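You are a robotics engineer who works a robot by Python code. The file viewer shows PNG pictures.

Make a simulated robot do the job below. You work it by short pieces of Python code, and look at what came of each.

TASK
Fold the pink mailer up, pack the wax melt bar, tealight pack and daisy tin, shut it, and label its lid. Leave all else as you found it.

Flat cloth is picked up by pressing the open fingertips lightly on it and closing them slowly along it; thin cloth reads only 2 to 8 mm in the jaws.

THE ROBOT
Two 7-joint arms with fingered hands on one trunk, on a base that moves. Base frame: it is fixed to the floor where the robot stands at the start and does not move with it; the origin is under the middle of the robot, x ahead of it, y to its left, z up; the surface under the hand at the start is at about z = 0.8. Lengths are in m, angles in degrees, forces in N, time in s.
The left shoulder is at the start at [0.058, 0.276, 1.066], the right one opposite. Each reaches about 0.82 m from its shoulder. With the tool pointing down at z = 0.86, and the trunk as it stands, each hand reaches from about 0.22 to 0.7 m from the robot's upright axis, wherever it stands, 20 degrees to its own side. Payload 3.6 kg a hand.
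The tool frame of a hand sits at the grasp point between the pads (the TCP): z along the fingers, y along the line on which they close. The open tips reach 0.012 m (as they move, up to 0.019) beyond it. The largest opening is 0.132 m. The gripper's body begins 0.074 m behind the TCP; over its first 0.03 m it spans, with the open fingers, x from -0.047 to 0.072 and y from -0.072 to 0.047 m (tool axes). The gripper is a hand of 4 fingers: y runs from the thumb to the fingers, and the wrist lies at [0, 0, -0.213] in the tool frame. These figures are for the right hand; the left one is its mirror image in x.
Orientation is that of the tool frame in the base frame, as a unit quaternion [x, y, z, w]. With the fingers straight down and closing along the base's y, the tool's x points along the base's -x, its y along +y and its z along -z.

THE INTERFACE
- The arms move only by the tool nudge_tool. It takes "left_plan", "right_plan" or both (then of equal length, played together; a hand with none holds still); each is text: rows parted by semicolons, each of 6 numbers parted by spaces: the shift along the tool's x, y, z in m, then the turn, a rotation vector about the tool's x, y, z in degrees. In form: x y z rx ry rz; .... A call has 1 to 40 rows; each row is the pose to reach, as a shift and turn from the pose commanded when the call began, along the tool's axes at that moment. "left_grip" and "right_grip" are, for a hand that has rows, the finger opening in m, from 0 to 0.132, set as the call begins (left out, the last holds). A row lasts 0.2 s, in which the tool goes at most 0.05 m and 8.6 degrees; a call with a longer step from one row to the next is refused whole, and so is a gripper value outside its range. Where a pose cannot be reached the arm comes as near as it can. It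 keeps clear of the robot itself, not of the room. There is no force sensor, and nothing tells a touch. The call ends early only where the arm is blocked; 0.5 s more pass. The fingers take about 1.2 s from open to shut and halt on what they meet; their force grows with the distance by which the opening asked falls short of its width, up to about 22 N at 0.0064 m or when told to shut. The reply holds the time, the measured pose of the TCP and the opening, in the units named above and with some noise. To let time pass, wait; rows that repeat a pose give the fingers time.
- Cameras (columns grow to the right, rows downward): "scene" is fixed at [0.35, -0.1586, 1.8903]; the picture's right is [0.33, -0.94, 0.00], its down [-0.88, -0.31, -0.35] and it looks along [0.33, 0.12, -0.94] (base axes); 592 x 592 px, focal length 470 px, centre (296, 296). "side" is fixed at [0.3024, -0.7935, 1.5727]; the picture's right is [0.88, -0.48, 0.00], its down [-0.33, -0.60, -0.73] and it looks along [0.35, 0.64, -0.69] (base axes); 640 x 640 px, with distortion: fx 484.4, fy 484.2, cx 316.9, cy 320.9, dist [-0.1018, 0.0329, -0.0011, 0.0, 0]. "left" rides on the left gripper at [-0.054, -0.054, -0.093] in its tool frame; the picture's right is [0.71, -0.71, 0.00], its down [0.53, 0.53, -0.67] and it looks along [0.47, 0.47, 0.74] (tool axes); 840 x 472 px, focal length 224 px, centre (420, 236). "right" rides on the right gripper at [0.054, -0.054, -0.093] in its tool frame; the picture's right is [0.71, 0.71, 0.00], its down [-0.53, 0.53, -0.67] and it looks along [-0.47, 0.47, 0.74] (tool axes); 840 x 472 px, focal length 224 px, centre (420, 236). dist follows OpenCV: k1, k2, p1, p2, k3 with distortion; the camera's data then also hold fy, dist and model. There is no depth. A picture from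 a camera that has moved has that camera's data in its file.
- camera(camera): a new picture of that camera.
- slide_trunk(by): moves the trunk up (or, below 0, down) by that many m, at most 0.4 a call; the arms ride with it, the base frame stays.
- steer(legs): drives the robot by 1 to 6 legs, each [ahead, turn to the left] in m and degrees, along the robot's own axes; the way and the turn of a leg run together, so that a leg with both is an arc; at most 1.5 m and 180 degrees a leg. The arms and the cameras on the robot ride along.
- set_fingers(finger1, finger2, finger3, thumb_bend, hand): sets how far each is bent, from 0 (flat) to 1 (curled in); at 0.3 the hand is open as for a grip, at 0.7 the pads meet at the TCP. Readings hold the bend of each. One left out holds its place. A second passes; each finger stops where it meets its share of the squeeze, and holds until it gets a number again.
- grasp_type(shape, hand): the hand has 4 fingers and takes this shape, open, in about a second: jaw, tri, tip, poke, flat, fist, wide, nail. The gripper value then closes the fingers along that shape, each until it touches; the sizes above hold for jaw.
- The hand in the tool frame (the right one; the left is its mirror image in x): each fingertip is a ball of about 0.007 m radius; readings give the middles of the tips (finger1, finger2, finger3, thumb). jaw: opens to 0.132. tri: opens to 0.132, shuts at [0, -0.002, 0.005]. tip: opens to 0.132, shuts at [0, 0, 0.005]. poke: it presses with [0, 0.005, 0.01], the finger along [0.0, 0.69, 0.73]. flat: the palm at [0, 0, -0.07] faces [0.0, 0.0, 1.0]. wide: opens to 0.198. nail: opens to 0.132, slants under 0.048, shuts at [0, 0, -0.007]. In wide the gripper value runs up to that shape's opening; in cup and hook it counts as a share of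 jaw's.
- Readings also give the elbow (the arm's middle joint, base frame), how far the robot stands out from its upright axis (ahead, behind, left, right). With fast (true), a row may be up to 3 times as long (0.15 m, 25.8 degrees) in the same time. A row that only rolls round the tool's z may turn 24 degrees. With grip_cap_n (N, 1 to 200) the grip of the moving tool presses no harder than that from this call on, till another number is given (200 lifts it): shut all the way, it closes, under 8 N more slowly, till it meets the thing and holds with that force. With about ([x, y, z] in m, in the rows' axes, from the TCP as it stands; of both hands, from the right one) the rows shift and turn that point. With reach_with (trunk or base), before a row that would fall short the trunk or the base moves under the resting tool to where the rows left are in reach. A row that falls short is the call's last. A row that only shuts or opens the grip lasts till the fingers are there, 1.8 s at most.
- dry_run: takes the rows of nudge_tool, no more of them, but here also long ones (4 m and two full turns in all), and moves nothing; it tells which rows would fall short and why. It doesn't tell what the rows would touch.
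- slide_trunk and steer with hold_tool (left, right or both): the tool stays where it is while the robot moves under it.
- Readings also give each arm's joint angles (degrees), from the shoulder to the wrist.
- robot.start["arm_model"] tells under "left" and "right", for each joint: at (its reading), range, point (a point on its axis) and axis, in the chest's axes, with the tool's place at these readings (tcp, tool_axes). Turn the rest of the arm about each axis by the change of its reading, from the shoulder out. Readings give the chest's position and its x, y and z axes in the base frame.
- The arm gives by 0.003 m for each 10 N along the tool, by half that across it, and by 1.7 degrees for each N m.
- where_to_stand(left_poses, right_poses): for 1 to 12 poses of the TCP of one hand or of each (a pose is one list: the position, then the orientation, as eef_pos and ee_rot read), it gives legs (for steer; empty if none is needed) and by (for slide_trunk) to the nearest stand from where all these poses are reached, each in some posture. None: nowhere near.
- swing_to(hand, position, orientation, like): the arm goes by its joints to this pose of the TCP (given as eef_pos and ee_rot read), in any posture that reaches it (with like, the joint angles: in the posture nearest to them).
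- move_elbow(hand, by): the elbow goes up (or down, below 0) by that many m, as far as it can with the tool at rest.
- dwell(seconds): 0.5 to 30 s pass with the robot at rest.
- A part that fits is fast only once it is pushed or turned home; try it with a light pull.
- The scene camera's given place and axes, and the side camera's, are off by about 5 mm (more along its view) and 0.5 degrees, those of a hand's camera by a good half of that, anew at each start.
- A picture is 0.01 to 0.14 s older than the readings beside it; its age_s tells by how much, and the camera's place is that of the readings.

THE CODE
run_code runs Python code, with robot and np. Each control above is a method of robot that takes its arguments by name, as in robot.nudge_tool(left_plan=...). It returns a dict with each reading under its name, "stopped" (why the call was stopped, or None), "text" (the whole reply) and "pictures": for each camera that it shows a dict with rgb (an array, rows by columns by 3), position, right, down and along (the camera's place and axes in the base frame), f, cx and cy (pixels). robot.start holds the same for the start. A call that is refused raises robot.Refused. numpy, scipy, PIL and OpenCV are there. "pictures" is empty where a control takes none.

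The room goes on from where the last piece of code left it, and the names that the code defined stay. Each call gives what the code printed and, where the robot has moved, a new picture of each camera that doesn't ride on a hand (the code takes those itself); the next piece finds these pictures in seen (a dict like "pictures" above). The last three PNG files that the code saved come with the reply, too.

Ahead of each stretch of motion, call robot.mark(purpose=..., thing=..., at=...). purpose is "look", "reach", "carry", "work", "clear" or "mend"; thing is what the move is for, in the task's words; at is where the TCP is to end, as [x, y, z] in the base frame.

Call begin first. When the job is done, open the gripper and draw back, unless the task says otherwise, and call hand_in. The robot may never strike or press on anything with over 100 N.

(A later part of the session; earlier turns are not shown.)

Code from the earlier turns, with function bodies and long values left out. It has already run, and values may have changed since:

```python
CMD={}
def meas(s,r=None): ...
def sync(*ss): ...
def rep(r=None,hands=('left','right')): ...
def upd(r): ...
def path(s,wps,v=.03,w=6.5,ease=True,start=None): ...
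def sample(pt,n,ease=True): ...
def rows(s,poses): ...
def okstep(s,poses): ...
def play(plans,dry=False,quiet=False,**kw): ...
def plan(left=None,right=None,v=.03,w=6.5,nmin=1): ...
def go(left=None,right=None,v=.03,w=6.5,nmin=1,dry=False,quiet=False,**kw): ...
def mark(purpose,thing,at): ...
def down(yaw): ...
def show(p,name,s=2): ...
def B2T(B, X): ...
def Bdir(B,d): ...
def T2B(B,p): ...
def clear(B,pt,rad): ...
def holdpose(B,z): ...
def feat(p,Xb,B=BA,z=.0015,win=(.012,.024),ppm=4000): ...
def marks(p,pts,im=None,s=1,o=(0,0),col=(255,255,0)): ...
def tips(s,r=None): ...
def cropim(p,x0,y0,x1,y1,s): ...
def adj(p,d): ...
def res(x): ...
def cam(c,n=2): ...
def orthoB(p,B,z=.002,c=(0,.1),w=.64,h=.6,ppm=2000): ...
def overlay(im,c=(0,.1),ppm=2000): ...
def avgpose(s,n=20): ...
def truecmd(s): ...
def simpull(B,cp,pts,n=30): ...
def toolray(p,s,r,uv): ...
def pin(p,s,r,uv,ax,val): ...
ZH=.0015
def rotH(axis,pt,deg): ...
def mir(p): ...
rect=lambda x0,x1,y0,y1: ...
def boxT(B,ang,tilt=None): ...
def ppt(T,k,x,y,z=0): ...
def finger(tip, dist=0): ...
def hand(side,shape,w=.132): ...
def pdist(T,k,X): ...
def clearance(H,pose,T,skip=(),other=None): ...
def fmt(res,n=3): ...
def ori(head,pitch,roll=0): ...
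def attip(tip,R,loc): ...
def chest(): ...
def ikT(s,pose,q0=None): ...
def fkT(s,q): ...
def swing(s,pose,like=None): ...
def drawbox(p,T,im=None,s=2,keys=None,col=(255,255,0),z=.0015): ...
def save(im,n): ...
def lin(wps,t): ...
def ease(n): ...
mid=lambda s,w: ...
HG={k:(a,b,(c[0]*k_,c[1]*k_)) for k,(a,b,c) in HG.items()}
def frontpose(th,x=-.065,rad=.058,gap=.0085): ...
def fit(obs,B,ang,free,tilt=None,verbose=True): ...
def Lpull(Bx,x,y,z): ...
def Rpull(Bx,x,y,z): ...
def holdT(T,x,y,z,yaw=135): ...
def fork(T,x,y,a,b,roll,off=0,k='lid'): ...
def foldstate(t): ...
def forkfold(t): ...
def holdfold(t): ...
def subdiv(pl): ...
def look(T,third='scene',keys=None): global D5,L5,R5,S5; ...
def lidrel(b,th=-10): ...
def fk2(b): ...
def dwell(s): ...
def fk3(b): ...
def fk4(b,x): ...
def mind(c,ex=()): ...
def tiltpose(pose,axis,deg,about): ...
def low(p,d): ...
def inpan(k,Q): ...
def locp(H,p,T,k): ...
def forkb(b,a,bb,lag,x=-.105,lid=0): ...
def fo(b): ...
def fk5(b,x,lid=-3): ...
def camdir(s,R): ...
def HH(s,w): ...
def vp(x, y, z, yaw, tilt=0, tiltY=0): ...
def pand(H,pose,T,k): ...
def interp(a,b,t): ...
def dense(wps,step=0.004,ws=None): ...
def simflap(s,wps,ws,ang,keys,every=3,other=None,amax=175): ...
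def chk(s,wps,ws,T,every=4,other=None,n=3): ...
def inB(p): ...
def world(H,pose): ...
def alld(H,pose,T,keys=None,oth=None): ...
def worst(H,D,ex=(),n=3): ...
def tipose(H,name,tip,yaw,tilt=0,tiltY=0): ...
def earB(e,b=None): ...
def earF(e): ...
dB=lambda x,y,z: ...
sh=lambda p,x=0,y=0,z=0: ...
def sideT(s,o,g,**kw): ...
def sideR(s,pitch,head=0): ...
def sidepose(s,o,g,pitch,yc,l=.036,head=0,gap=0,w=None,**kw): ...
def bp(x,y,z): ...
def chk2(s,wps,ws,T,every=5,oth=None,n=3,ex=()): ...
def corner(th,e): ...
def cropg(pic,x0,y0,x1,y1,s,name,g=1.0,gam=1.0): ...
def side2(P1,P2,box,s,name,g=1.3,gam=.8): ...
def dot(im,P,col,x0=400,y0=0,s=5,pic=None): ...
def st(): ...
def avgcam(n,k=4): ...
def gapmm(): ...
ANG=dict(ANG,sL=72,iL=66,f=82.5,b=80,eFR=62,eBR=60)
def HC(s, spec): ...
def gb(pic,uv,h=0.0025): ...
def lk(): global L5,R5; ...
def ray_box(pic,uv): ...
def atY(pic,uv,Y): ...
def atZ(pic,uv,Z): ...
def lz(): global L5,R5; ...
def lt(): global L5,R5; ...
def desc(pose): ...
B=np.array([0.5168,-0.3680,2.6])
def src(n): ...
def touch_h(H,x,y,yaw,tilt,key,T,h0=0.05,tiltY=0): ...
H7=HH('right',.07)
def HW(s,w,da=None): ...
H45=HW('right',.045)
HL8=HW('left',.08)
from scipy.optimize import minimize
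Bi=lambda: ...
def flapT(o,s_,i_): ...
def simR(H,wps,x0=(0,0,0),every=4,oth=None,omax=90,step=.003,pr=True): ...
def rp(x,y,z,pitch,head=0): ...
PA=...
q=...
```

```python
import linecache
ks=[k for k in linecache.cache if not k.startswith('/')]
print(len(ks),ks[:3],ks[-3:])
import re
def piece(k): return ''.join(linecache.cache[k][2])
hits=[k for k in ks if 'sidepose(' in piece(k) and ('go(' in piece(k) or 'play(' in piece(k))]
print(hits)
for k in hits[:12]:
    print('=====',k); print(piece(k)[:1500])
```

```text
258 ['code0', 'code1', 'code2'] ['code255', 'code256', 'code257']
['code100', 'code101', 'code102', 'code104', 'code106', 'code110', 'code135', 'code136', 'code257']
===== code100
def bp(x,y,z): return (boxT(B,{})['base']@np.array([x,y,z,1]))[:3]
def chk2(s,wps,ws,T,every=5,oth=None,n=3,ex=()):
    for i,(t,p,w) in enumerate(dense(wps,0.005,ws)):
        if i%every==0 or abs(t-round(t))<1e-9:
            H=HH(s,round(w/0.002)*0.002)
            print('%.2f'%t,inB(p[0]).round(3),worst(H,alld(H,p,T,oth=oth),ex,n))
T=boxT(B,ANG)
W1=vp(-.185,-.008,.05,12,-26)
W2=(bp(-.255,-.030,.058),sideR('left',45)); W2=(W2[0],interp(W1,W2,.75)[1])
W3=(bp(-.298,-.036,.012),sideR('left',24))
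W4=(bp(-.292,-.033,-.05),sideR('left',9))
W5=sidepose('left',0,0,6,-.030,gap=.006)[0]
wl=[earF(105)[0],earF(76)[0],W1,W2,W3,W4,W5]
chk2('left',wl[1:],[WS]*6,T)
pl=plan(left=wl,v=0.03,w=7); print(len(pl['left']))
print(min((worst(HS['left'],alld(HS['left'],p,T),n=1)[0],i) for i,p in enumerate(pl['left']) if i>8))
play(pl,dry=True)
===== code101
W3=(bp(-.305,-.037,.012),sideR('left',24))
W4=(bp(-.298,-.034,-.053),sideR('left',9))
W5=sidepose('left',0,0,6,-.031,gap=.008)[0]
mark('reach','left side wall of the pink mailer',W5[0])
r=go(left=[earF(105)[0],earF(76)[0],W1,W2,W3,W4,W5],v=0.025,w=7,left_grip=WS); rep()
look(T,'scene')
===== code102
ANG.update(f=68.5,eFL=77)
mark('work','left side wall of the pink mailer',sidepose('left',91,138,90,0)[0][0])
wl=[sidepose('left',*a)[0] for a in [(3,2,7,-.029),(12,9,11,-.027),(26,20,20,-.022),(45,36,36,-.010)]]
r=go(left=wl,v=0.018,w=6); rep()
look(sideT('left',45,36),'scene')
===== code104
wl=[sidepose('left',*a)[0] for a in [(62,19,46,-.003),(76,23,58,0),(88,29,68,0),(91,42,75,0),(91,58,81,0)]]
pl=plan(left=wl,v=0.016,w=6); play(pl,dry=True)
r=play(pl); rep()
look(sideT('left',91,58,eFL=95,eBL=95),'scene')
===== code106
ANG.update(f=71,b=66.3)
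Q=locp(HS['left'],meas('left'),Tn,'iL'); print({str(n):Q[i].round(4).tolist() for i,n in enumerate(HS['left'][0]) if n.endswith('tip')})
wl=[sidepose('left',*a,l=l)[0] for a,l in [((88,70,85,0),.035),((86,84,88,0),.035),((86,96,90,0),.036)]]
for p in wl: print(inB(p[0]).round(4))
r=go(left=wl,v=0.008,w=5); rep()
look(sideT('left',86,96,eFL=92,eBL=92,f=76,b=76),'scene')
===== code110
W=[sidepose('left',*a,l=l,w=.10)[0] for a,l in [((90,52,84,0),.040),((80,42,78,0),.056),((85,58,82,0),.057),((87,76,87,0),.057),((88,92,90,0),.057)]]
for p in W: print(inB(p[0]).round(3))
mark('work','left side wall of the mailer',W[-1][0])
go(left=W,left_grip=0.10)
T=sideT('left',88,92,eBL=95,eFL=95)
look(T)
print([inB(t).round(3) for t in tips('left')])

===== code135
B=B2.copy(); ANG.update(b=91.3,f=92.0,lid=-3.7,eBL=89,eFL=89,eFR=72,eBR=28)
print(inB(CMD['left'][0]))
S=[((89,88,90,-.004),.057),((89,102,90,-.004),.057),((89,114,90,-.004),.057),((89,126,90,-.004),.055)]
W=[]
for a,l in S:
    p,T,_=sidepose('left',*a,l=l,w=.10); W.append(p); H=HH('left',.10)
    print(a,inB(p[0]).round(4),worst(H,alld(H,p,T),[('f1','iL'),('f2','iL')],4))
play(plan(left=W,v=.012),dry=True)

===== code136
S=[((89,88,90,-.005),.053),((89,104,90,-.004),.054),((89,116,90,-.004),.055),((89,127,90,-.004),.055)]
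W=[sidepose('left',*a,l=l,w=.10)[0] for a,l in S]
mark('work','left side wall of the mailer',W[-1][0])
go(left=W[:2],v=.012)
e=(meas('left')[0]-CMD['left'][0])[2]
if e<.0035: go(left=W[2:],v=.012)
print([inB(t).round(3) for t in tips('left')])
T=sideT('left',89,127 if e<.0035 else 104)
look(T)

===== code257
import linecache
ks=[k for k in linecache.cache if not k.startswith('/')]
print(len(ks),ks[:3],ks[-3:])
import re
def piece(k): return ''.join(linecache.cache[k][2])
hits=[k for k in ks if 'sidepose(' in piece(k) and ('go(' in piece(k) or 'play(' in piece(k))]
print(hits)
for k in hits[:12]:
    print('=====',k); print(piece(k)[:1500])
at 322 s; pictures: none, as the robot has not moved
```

```python
PA=[rp(.246,-.075,-.040,8,-22),rp(.245,-.075,-.010,8,-22),rp(.236,-.075,.026,8,-19),rp(.216,-.072,.048,8,-7),rp(.198,-.055,.058,8,3),rp(.178,-.018,.067,8,2),rp(.160,.004,.074,8,0),rp(.154,.005,.076,8,0)]
oL=(HL8,vp(.0965,.002,.0365,45,-45))
o=simR(H45,PA,oth=oL)
q=None
for p in PA:
    q,e,el=ikT('right',p,q); print(np.round(q),round(e,4),el.round(2))
# approach
AP=[vp(.232,-.002,.036,135,52),rp(.262,-.030,.052,28,-8),rp(.300,-.072,.030,17,-17),rp(.305,-.084,-.015,10,-22),rp(.285,-.082,-.045,8,-22),rp(.246,-.075,-.042,8,-22)]
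T=boxT(B,ANG)
for t,p,w in dense([CMD['right']]+AP,.008):
    print('%.2f'%t,inB(p[0]).round(3),worst(H45,alld(H45,p,T),n=3))
q=None
for p in AP:
    q,e,el=ikT('right',p,q); print(np.round(q),round(e,4),el.round(2))
```

```text
0.09 [ 0.246 -0.075 -0.037] [1. 0. 0.] f2m@iR(72,-50) | [(8, 'f2m', 'table'), (110, 'f1tip', 'base')]  L:(31, 'oR')
0.45 [ 0.246 -0.075 -0.026] [3. 2. 2.] f2m@iR(71,-50) | [(8, 'f2m', 'table'), (109, 'f1tip', 'base')]  L:(31, 'oR')
0.82 [ 0.245 -0.075 -0.015] [6. 3. 3.] f2m@iR(72,-50) | [(10, 'f3m', 'table'), (108, 'f1tip', 'base')]  L:(31, 'oR')
1.00 [ 0.245 -0.075 -0.01 ] [7. 4. 4.] f2m@iR(72,-50) | [(10, 'f3m', 'table'), (108, 'f1tip', 'base')]  L:(31, 'oR')
1.15 [ 0.244 -0.075 -0.004] [9. 5. 4.] f2m@iR(71,-50) | [(10, 'f3m', 'table'), (107, 'f1tip', 'base')]  L:(31, 'oR')
1.46 [ 0.241 -0.075  0.007] [12.  6.  6.] f2m@iR(65,-50) | [(10, 'f3m', 'table'), (106, 'f1tip', 'eFR')]  L:(31, 'oR')
1.77 [ 0.238 -0.075  0.018] [15.  8.  7.] f2m@iR(65,-49) | [(10, 'f3p', 'table'), (104, 'f1tip', 'eFR')]  L:(31, 'oR')
2.00 [ 0.236 -0.075  0.026] [17.  9.  8.] f2m@iR(66,-49) | [(9, 'f3p', 'table'), (100, 'f2tip', 'other')]  L:(31, 'oR')
2.10 [ 0.234 -0.075  0.028] [18. 10.  9.] f2m@iR(65,-49) | [(8, 'f3p', 'table'), (98, 'f2tip', 'other')]  L:(31, 'oR')
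2.50 [ 0.226 -0.074  0.037] [23. 11.  9.] f2tip@iR(43,-51) | [(5, 'f3p', 'table'), (88, 'f2tip', 'other')]  L:(31, 'oR')
2.90 [ 0.218 -0.072  0.046] [29. 13. 11.] f2tip@iR(39,-51) | [(8, 'f3p', 'table'), (78, 'f2tip', 'other')]  L:(31, 'oR')
3.00 [ 0.216 -0.072  0.048] [30. 13. 12.] f2tip@iR(38,-50) | [(9, 'f3p', 'table'), (76, 'f2tip', 'other')]  L:(31, 'oR')
3.33 [ 0.21  -0.066  0.051] [33. 15. 13.] f2tip@iR(34,-45) | [(11, 'f3p', 'table'), (68, 'f2tip', 'other')]  L:(31, 'oR')
3.78 [ 0.202 -0.059  0.056] [39. 16. 13.] f2tip@iR(29,-38) | [(16, 'f3p', 'table'), (59, 'f2tip', 'other')]  L:(29, 'oR')
4.00 [ 0.198 -0.055  0.058] [41. 17. 14.] f2tip@iR(28,-35) | [(18, 'f3p', 'table'), (55, 'f2tip', 'other')]  L:(27, 'oR')
4.13 [ 0.195 -0.05   0.059] [43. 16. 13.] f2tip@iR(26,-30) | [(19, 'f3p', 'table'), (53, 'f2tip', 'other')]  L:(26, 'oR')
4.40 [ 0.19  -0.04   0.062] [46. 17. 14.] f2tip@iR(25,-20) | [(22, 'f3p', 'table'), (50, 'f2tip', 'other')]  L:(23, 'oR')
4.67 [ 0.185 -0.03   0.064] [49. 18. 14.] f2tip@iR(23,-10) | [(24, 'f3p', 'table'), (48, 'f1tip', 'other')]  L:(21, 'oR')
4.93 [ 0.179 -0.02   0.066] [52. 19. 15.] f2tip@iR(22,0) | [(26, 'f3p', 'table'), (42, 'f1tip', 'other')]  L:(18, 'oR')
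5.00 [ 0.178 -0.018  0.067] [53. 19. 15.] f2tip@iR(22,3) | [(27, 'f3p', 'table'), (41, 'thtip', 'other')]  L:(18, 'oR')
5.30 [ 0.173 -0.011  0.069] [56. 20. 16.] f1tip@iR(21,-32) f2tip@iR(21,9) | [(29, 'f3p', 'table'), (34, 'thtip', 'other')]  L:(15, 'oR')
5.70 [ 0.165 -0.003  0.072] [60. 22. 17.] f1tip@iR(21,-24) f2tip@iR(21,18) | [(27, 'thtip', 'other'), (32, 'f3p', 'table')]  L:(12, 'oR')
6.00 [0.16  0.004 0.074] [62. 23. 18.] f1tip@iR(21,-17) f2tip@iR(21,25) | [(22, 'f3tip', 'other'), (34, 'f3p', 'table')]  L:(9, 'oR')
6.33 [0.158 0.004 0.075] [64. 23. 18.] f1tip@iR(21,-17) f2tip@iR(21,25) | [(20, 'f3tip', 'other'), (32, 'f3tip', 'eBR')]  L:(8, 'oR')
7.00 [0.154 0.005 0.076] [66. 24. 19.] f1tip@iR(21,-16) f2tip@iR(21,26) | [(16, 'f3tip', 'other'), (28, 'f3tip', 'eBR')]  L:(6, 'oR')
[-16.  30. -17.  65. 132. -71. -90.] 0.0187 [ 0.2  -0.8   1.01]
[-20.  33. -16.  75. 132. -67. -85.] 0.0037 [ 0.18 -0.81  1.02]
[-22.  37. -17.  86. 131. -64. -79.] 0.0033 [ 0.17 -0.83  1.04]
[-15.  40. -21.  88. 128. -69. -74.] 0.0015 [ 0.2  -0.85  1.04]
[ -7.  41. -25.  85. 126. -74. -70.] 0.0021 [ 0.25 -0.84  1.04]
[ -2.  39. -26.  84. 125. -72. -66.] 0.0008 [ 0.28 -0.83  1.03]
[  1.  37. -27.  85. 124. -68. -63.] 0.0009 [ 0.29 -0.82  1.02]
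[  1.  37. -27.  85. 124. -68. -62.] 0.0003 [ 0.29 -0.82  1.02]
0.33 [ 0.227 -0.001  0.024] [(-5, 'f3tip', 'iR'), (-2, 'f3tip', 'table'), (31, 'f1tip', 'sR')]
0.67 [ 0.23  -0.001  0.03 ] [(1, 'f3tip', 'iR'), (4, 'f3tip', 'table'), (37, 'f1tip', 'sR')]
1.00 [ 0.232 -0.002  0.036] [(6, 'f3tip', 'iR'), (9, 'f3tip', 'table'), (41, 'f3tip', 'sR')]
1.17 [ 0.237 -0.007  0.039] [(9, 'thtip', 'iR'), (12, 'thtip', 'table'), (46, 'thtip', 'sR')]
1.33 [ 0.242 -0.011  0.041] [(11, 'thtip', 'iR'), (14, 'thtip', 'table'), (50, 'thtip', 'sR')]
1.50 [ 0.247 -0.016  0.044] [(14, 'thtip', 'iR'), (16, 'f3m', 'table'), (55, 'thtip', 'sR')]
1.67 [ 0.252 -0.021  0.047] [(16, 'thtip', 'iR'), (18, 'f3m', 'table'), (60, 'thtip', 'sR')]
1.83 [ 0.257 -0.025  0.049] [(19, 'thd', 'iR'), (20, 'f3m', 'table'), (64, 'thtip', 'sR')]
2.00 [ 0.262 -0.03   0.052] [(21, 'thtip', 'iR'), (22, 'f3m', 'table'), (69, 'thtip', 'sR')]
2.12 [ 0.267 -0.035  0.049] [(19, 'f3m', 'table'), (19, 'thtip', 'iR'), (71, 'thtip', 'sR')]
2.25 [ 0.272 -0.041  0.046] [(16, 'f3m', 'table'), (17, 'thtip', 'iR'), (74, 'thtip', 'sR')]
2.38 [ 0.276 -0.046  0.044] [(13, 'f3m', 'table'), (16, 'thtip', 'iR'), (77, 'thtip', 'sR')]
2.50 [ 0.281 -0.051  0.041] [(10, 'f3m', 'table'), (17, 'thtip', 'iR'), (80, 'thtip', 'sR')]
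2.62 [ 0.286 -0.056  0.038] [(7, 'f3m', 'table'), (19, 'thtip', 'iR'), (83, 'thtip', 'sR')]
2.75 [ 0.29  -0.062  0.036] [(3, 'f3m', 'table'), (23, 'thtip', 'iR'), (87, 'thtip', 'sR')]
2.88 [ 0.295 -0.067  0.033] [(2, 'f3p', 'table'), (28, 'thtip', 'iR'), (91, 'f1tip', 'sR')]
3.00 [ 0.3   -0.072  0.03 ] [(4, 'f3p', 'table'), (33, 'thtip', 'iR'), (95, 'f1tip', 'sR')]
3.17 [ 0.301 -0.074  0.023] [(6, 'f3p', 'table'), (34, 'thtip', 'iR'), (93, 'f1tip', 'sR')]
3.33 [ 0.302 -0.076  0.015] [(8, 'f3p', 'table'), (36, 'thtip', 'iR'), (92, 'f1tip', 'sR')]
3.50 [ 0.303 -0.078  0.008] [(11, 'f3p', 'table'), (35, 'f1tip', 'iR'), (91, 'f1tip', 'sR')]
3.67 [ 0.303 -0.08   0.   ] [(13, 'f3m', 'table'), (34, 'f1tip', 'iR'), (91, 'f1tip', 'sR')]
3.83 [ 0.304 -0.082 -0.008] [(15, 'f3m', 'table'), (33, 'f1tip', 'iR'), (91, 'f1tip', 'sR')]
4.00 [ 0.305 -0.084 -0.015] [(17, 'f3m', 'table'), (34, 'f1tip', 'iR'), (92, 'f1tip', 'sR')]
4.20 [ 0.301 -0.084 -0.021] [(15, 'f2m', 'table'), (30, 'f2tip', 'iR'), (88, 'f1tip', 'sR')]
4.40 [ 0.297 -0.083 -0.027] [(14, 'f2m', 'table'), (27, 'f2tip', 'iR'), (85, 'f1tip', 'sR')]
4.60 [ 0.293 -0.083 -0.033] [(13, 'f2m', 'table'), (25, 'f2tip', 'iR'), (82, 'f1tip', 'sR')]
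4.80 [ 0.289 -0.082 -0.039] [(13, 'f2m', 'table'), (25, 'f2tip', 'iR'), (79, 'f1tip', 'sR')]
5.00 [ 0.285 -0.082 -0.045] [(13, 'f2m', 'table'), (27, 'f2tip', 'iR'), (77, 'f1tip', 'sR')]
5.20 [ 0.277 -0.081 -0.044] [(12, 'f2m', 'table'), (22, 'f2d', 'iR'), (70, 'f1tip', 'sR')]
5.40 [ 0.269 -0.079 -0.044] [(11, 'f2m', 'table'), (17, 'f2d', 'iR'), (62, 'f1tip', 'sR')]
5.60 [ 0.262 -0.078 -0.043] [(10, 'f2m', 'table'), (11, 'f2m', 'iR'), (55, 'f1tip', 'sR')]
5.80 [ 0.254 -0.076 -0.043] [(6, 'f2m', 'iR'), (9, 'f2m', 'table'), (48, 'f1tip', 'sR')]
6.00 [ 0.246 -0.075 -0.042] [(3, 'f2m', 'iR'), (8, 'f2m', 'table'), (41, 'f1tip', 'sR')]
[  4.  57. -38.  98. 108. -52. -45.] 0.001 [ 0.31 -0.89  1.1 ]
[-10.  56. -26.  98. 120. -53. -58.] 0.0051 [ 0.24 -0.9   1.09]
[-21.  48. -16.  87. 132. -63. -76.] 0.0066 [ 0.18 -0.88  1.07]
[-18.  38. -16.  68. 137. -73. -88.] 0.0079 [ 0.19 -0.84  1.04]
[-14.  33. -17.  58. 136. -76. -94.] 0.0051 [ 0.21 -0.81  1.02]
[-15.  31. -19.  64. 134. -70. -91.] 0.0031 [ 0.2  -0.8   1.01]
at 322 s; pictures: none, as the robot has not moved
```

```python
Lhook=vp(.0965,.003,.031,45,-45)
R0_=CMD['right']; Rup=vp(.234,-.003,.040,135,53)
mark('work','right ears of the pink mailer',Lhook[0])
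r=play({'left':[vp(.0965,.003,.0382,45,-45),vp(.0965,.003,.035,45,-45),Lhook,Lhook,Lhook],'right':[R0_,R0_,R0_,interp(R0_,Rup,.35),Rup]})
st()
AP=[rp(.264,-.037,.056,27,-9),rp(.296,-.080,.036,17,-17),rp(.302,-.088,-.012,10,-22),rp(.283,-.083,-.045,8,-22),rp(.246,-.076,-.045,8,-22)]
pl=plan(right=AP,v=.022,w=6.5)
print(len(pl['right']),[worst(H45,alld(H45,p,T),n=1)[0][0] for p in pl['right']])
play(pl,dry=True)
look(T)
```

```text
TEXT ["left joints allow a turn about the tool's z of: [360.0, -120.0]", "right joints allow a turn about the tool's z of: [250.0, -130.0]"]
left p [ 0.5237 -0.4651  0.8371] err mm [-0.5 -0.9  6.1] rot err [ 0.2  0.5 -0.2] w 0.0794 q [32.7, 11.1, -66.3, 86.5, 53.6, -46.8, 17.0] elbow [ 0.393 -0.057  1.022]
right p [ 0.5257 -0.6014  0.8391] err mm [ 1.3  0.5 -0.9] rot err [-0.1 -0.1 -0. ] w 0.0172 q [3.5, 56.6, -37.2, 97.8, 108.7, -52.3, -46.3] elbow [ 0.307 -0.897  1.099]
R [ 0.2335 -0.0017  0.0391] f1 [ 0.2214 -0.0124  0.0443]  L [0.0973 0.0025 0.0371] [array([ 0.1248, -0.0308,  0.0564]), array([0.1248, 0.0362, 0.0564]), array([0.0783, 0.0334, 0.0109])]
11 [18, 24, 25, 18, 14, 18, 21, 16, 14, 11, 5]
dry: every row is in reach
right fingertips at the last pose, as now bent (base frame): [[0.548, -0.515, 0.764], [0.57, -0.519, 0.764], [0.569, -0.523, 0.742], [0.547, -0.518, 0.742]]
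at 324 s; pictures: scene, side, a.png, b.png, c.png
```

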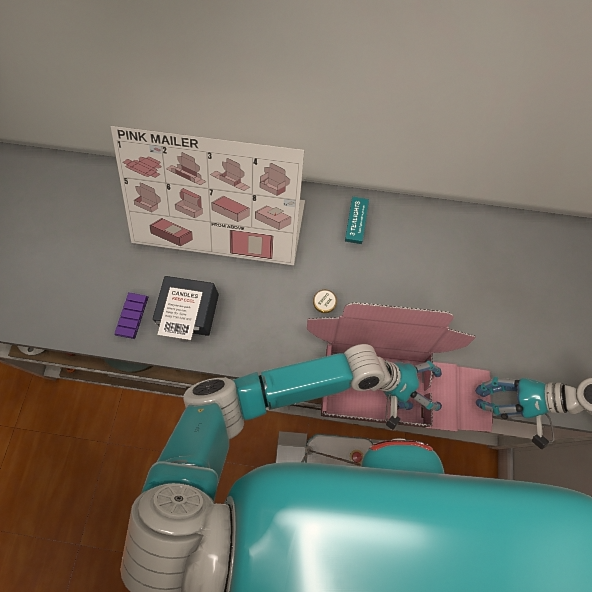

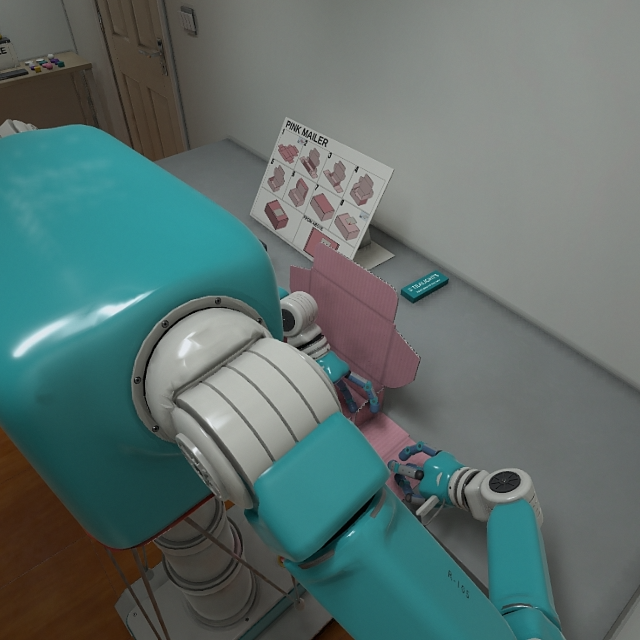

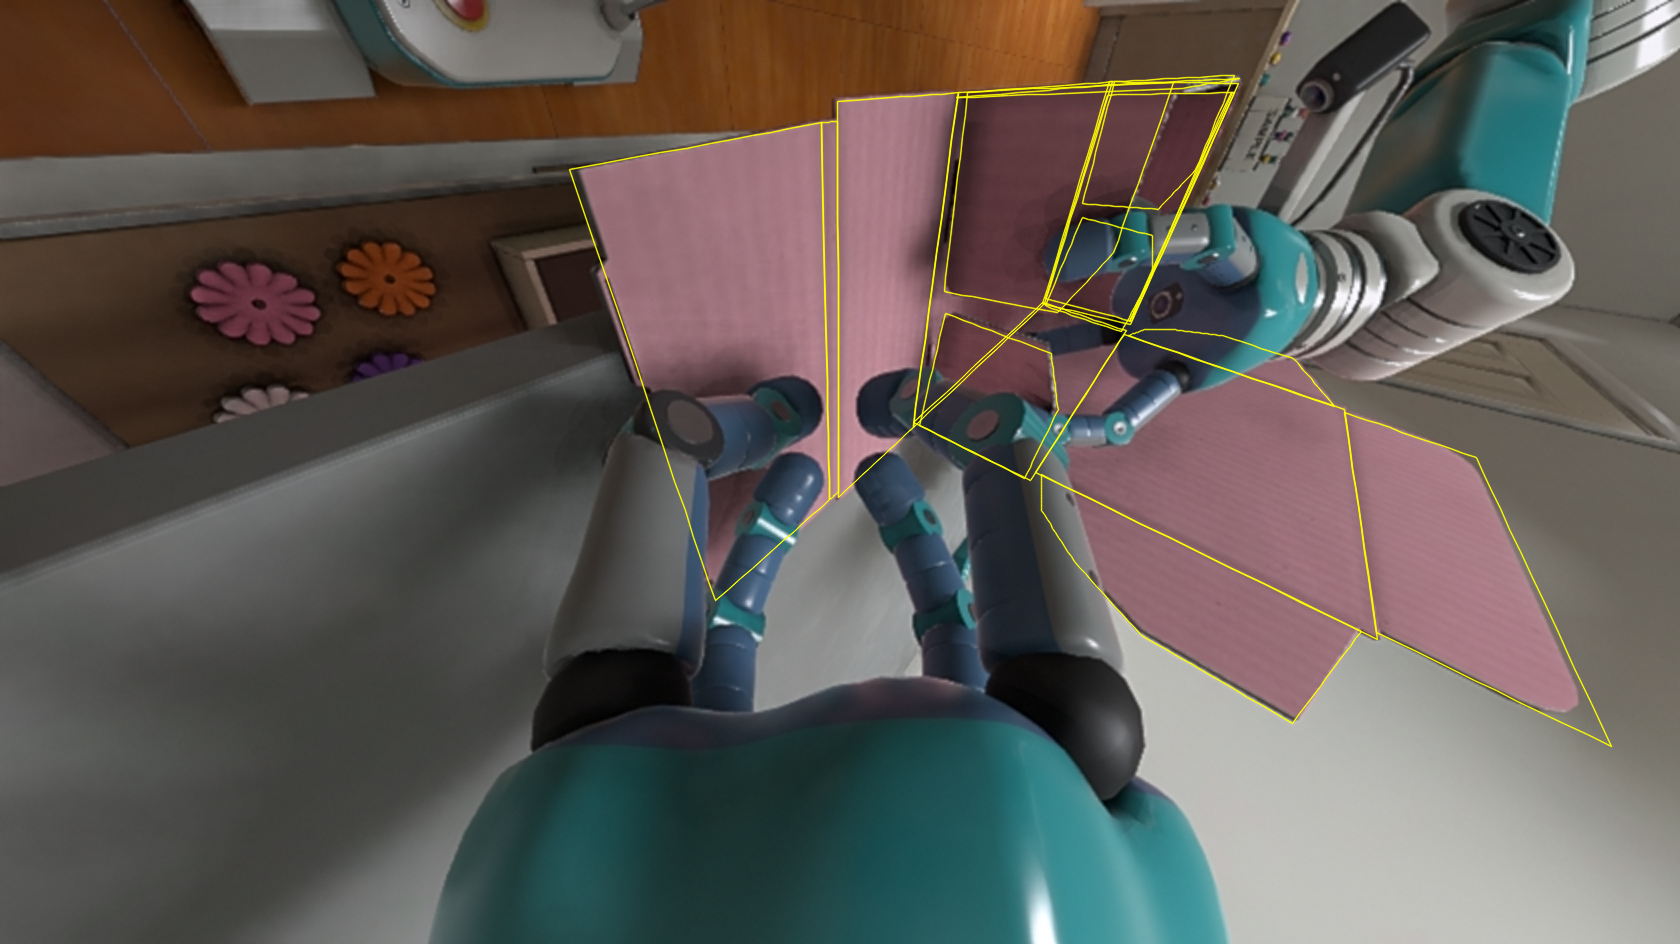

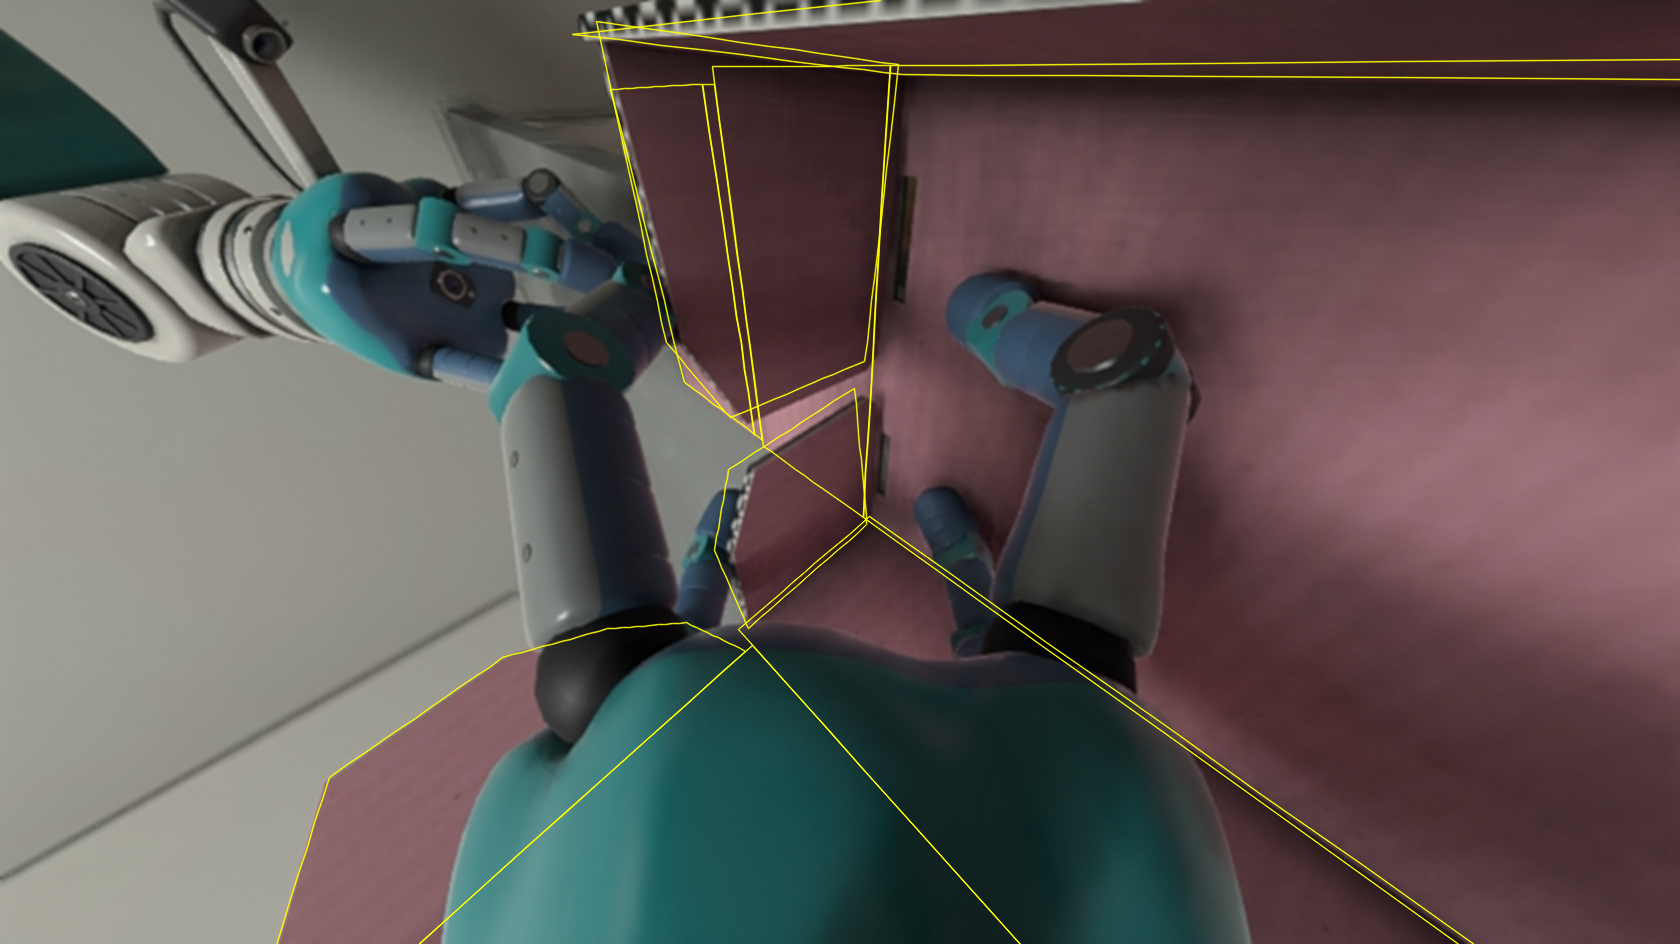

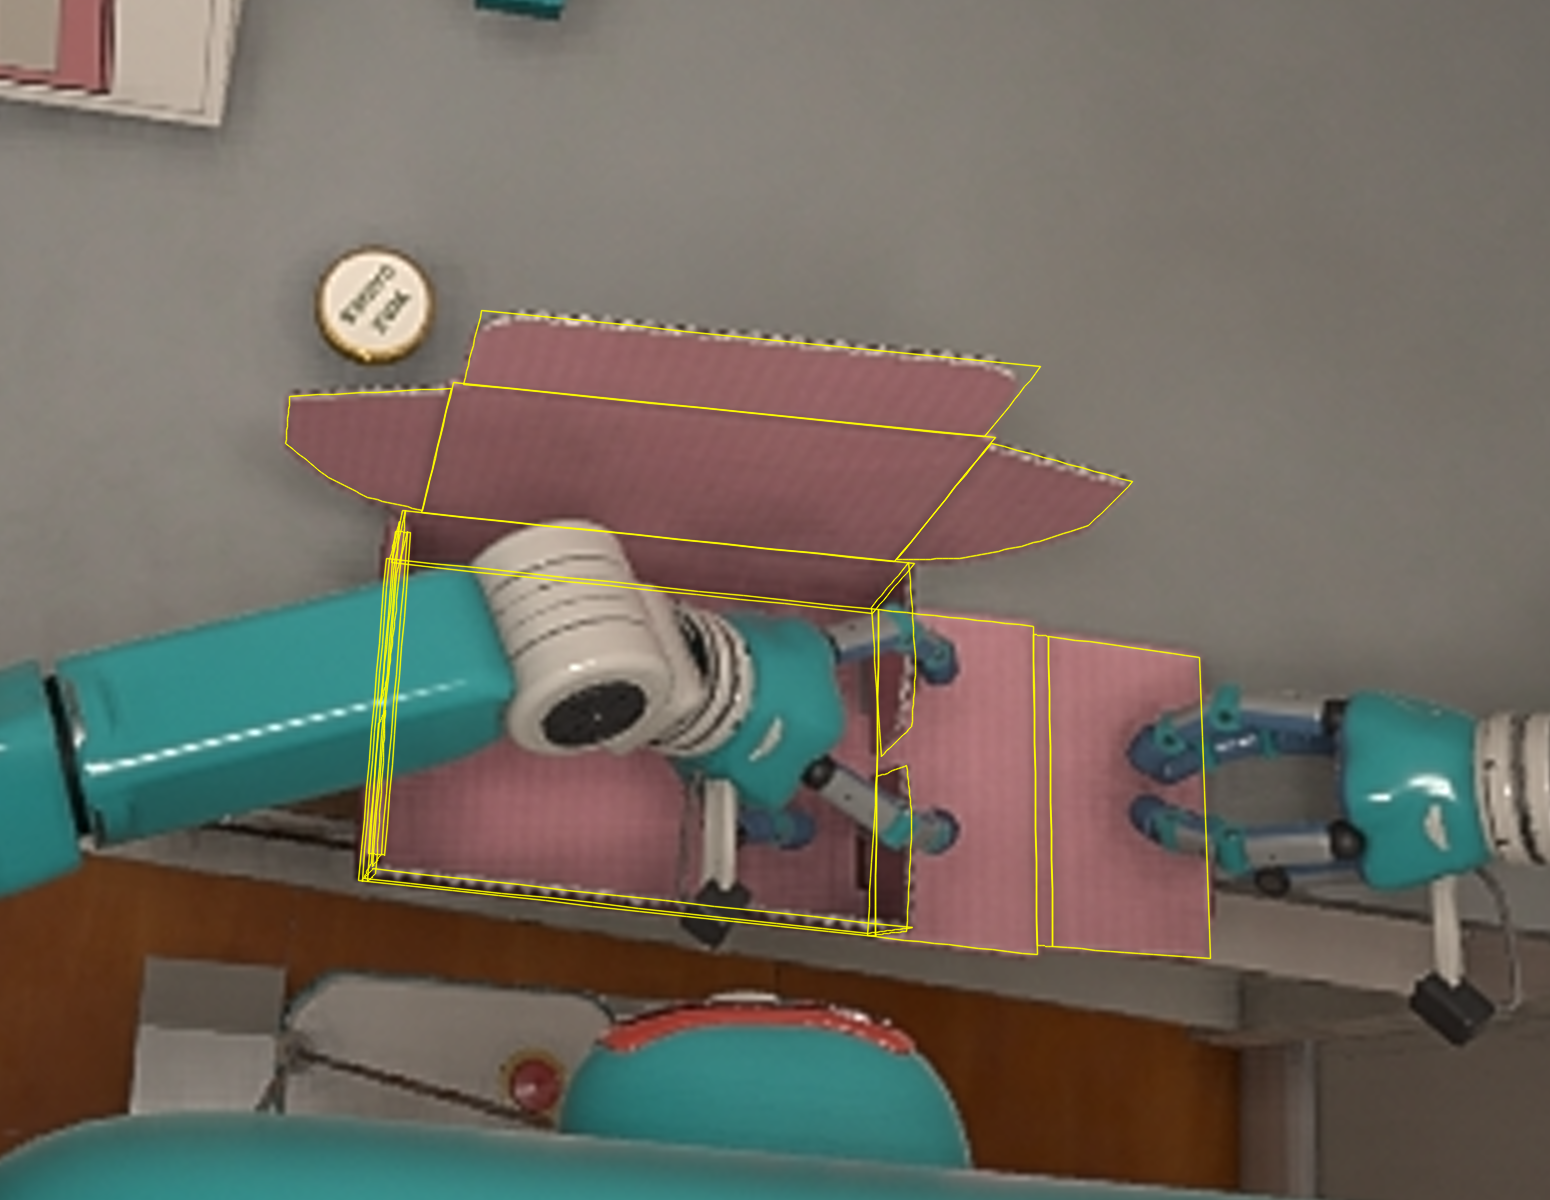

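```python
ANG.update(eFR=89,eBR=90); T=boxT(B,ANG)
mark('reach','right side wall of the pink mailer',AP[-1][0])
r=play(pl,right_grip=0.045)
st(); print([inB(t).round(4) for t in tips('right')])
look(T)
```

```text
TEXT ["right joints allow a turn about the tool's z of: [270.0, -80.0]"]
right p [ 0.4528 -0.6178  0.7532] err mm [ 0.8 -0.6 -1.8] rot err [-0. -0. -0.] w 0.0433 q [-14.3, 31.6, -21.3, 63.1, 136.8, -69.5, -93.1] elbow [ 0.206 -0.808  1.012]
R [ 0.2466 -0.0753 -0.0468] f1 [ 0.2304 -0.0912 -0.0272]  L [0.0993 0.0014 0.0386] [array([ 0.1272, -0.0315,  0.0593]), array([0.1261, 0.0329, 0.0581]), array([0.0801, 0.0343, 0.0116])]
[array([ 0.2304, -0.0912, -0.0272]), array([ 0.2464, -0.0526, -0.0266]), array([ 0.2512, -0.0552, -0.0676]), array([ 0.2358, -0.0934, -0.0685])]
at 327 s; pictures: scene, side, a.png, b.png, c.png
```

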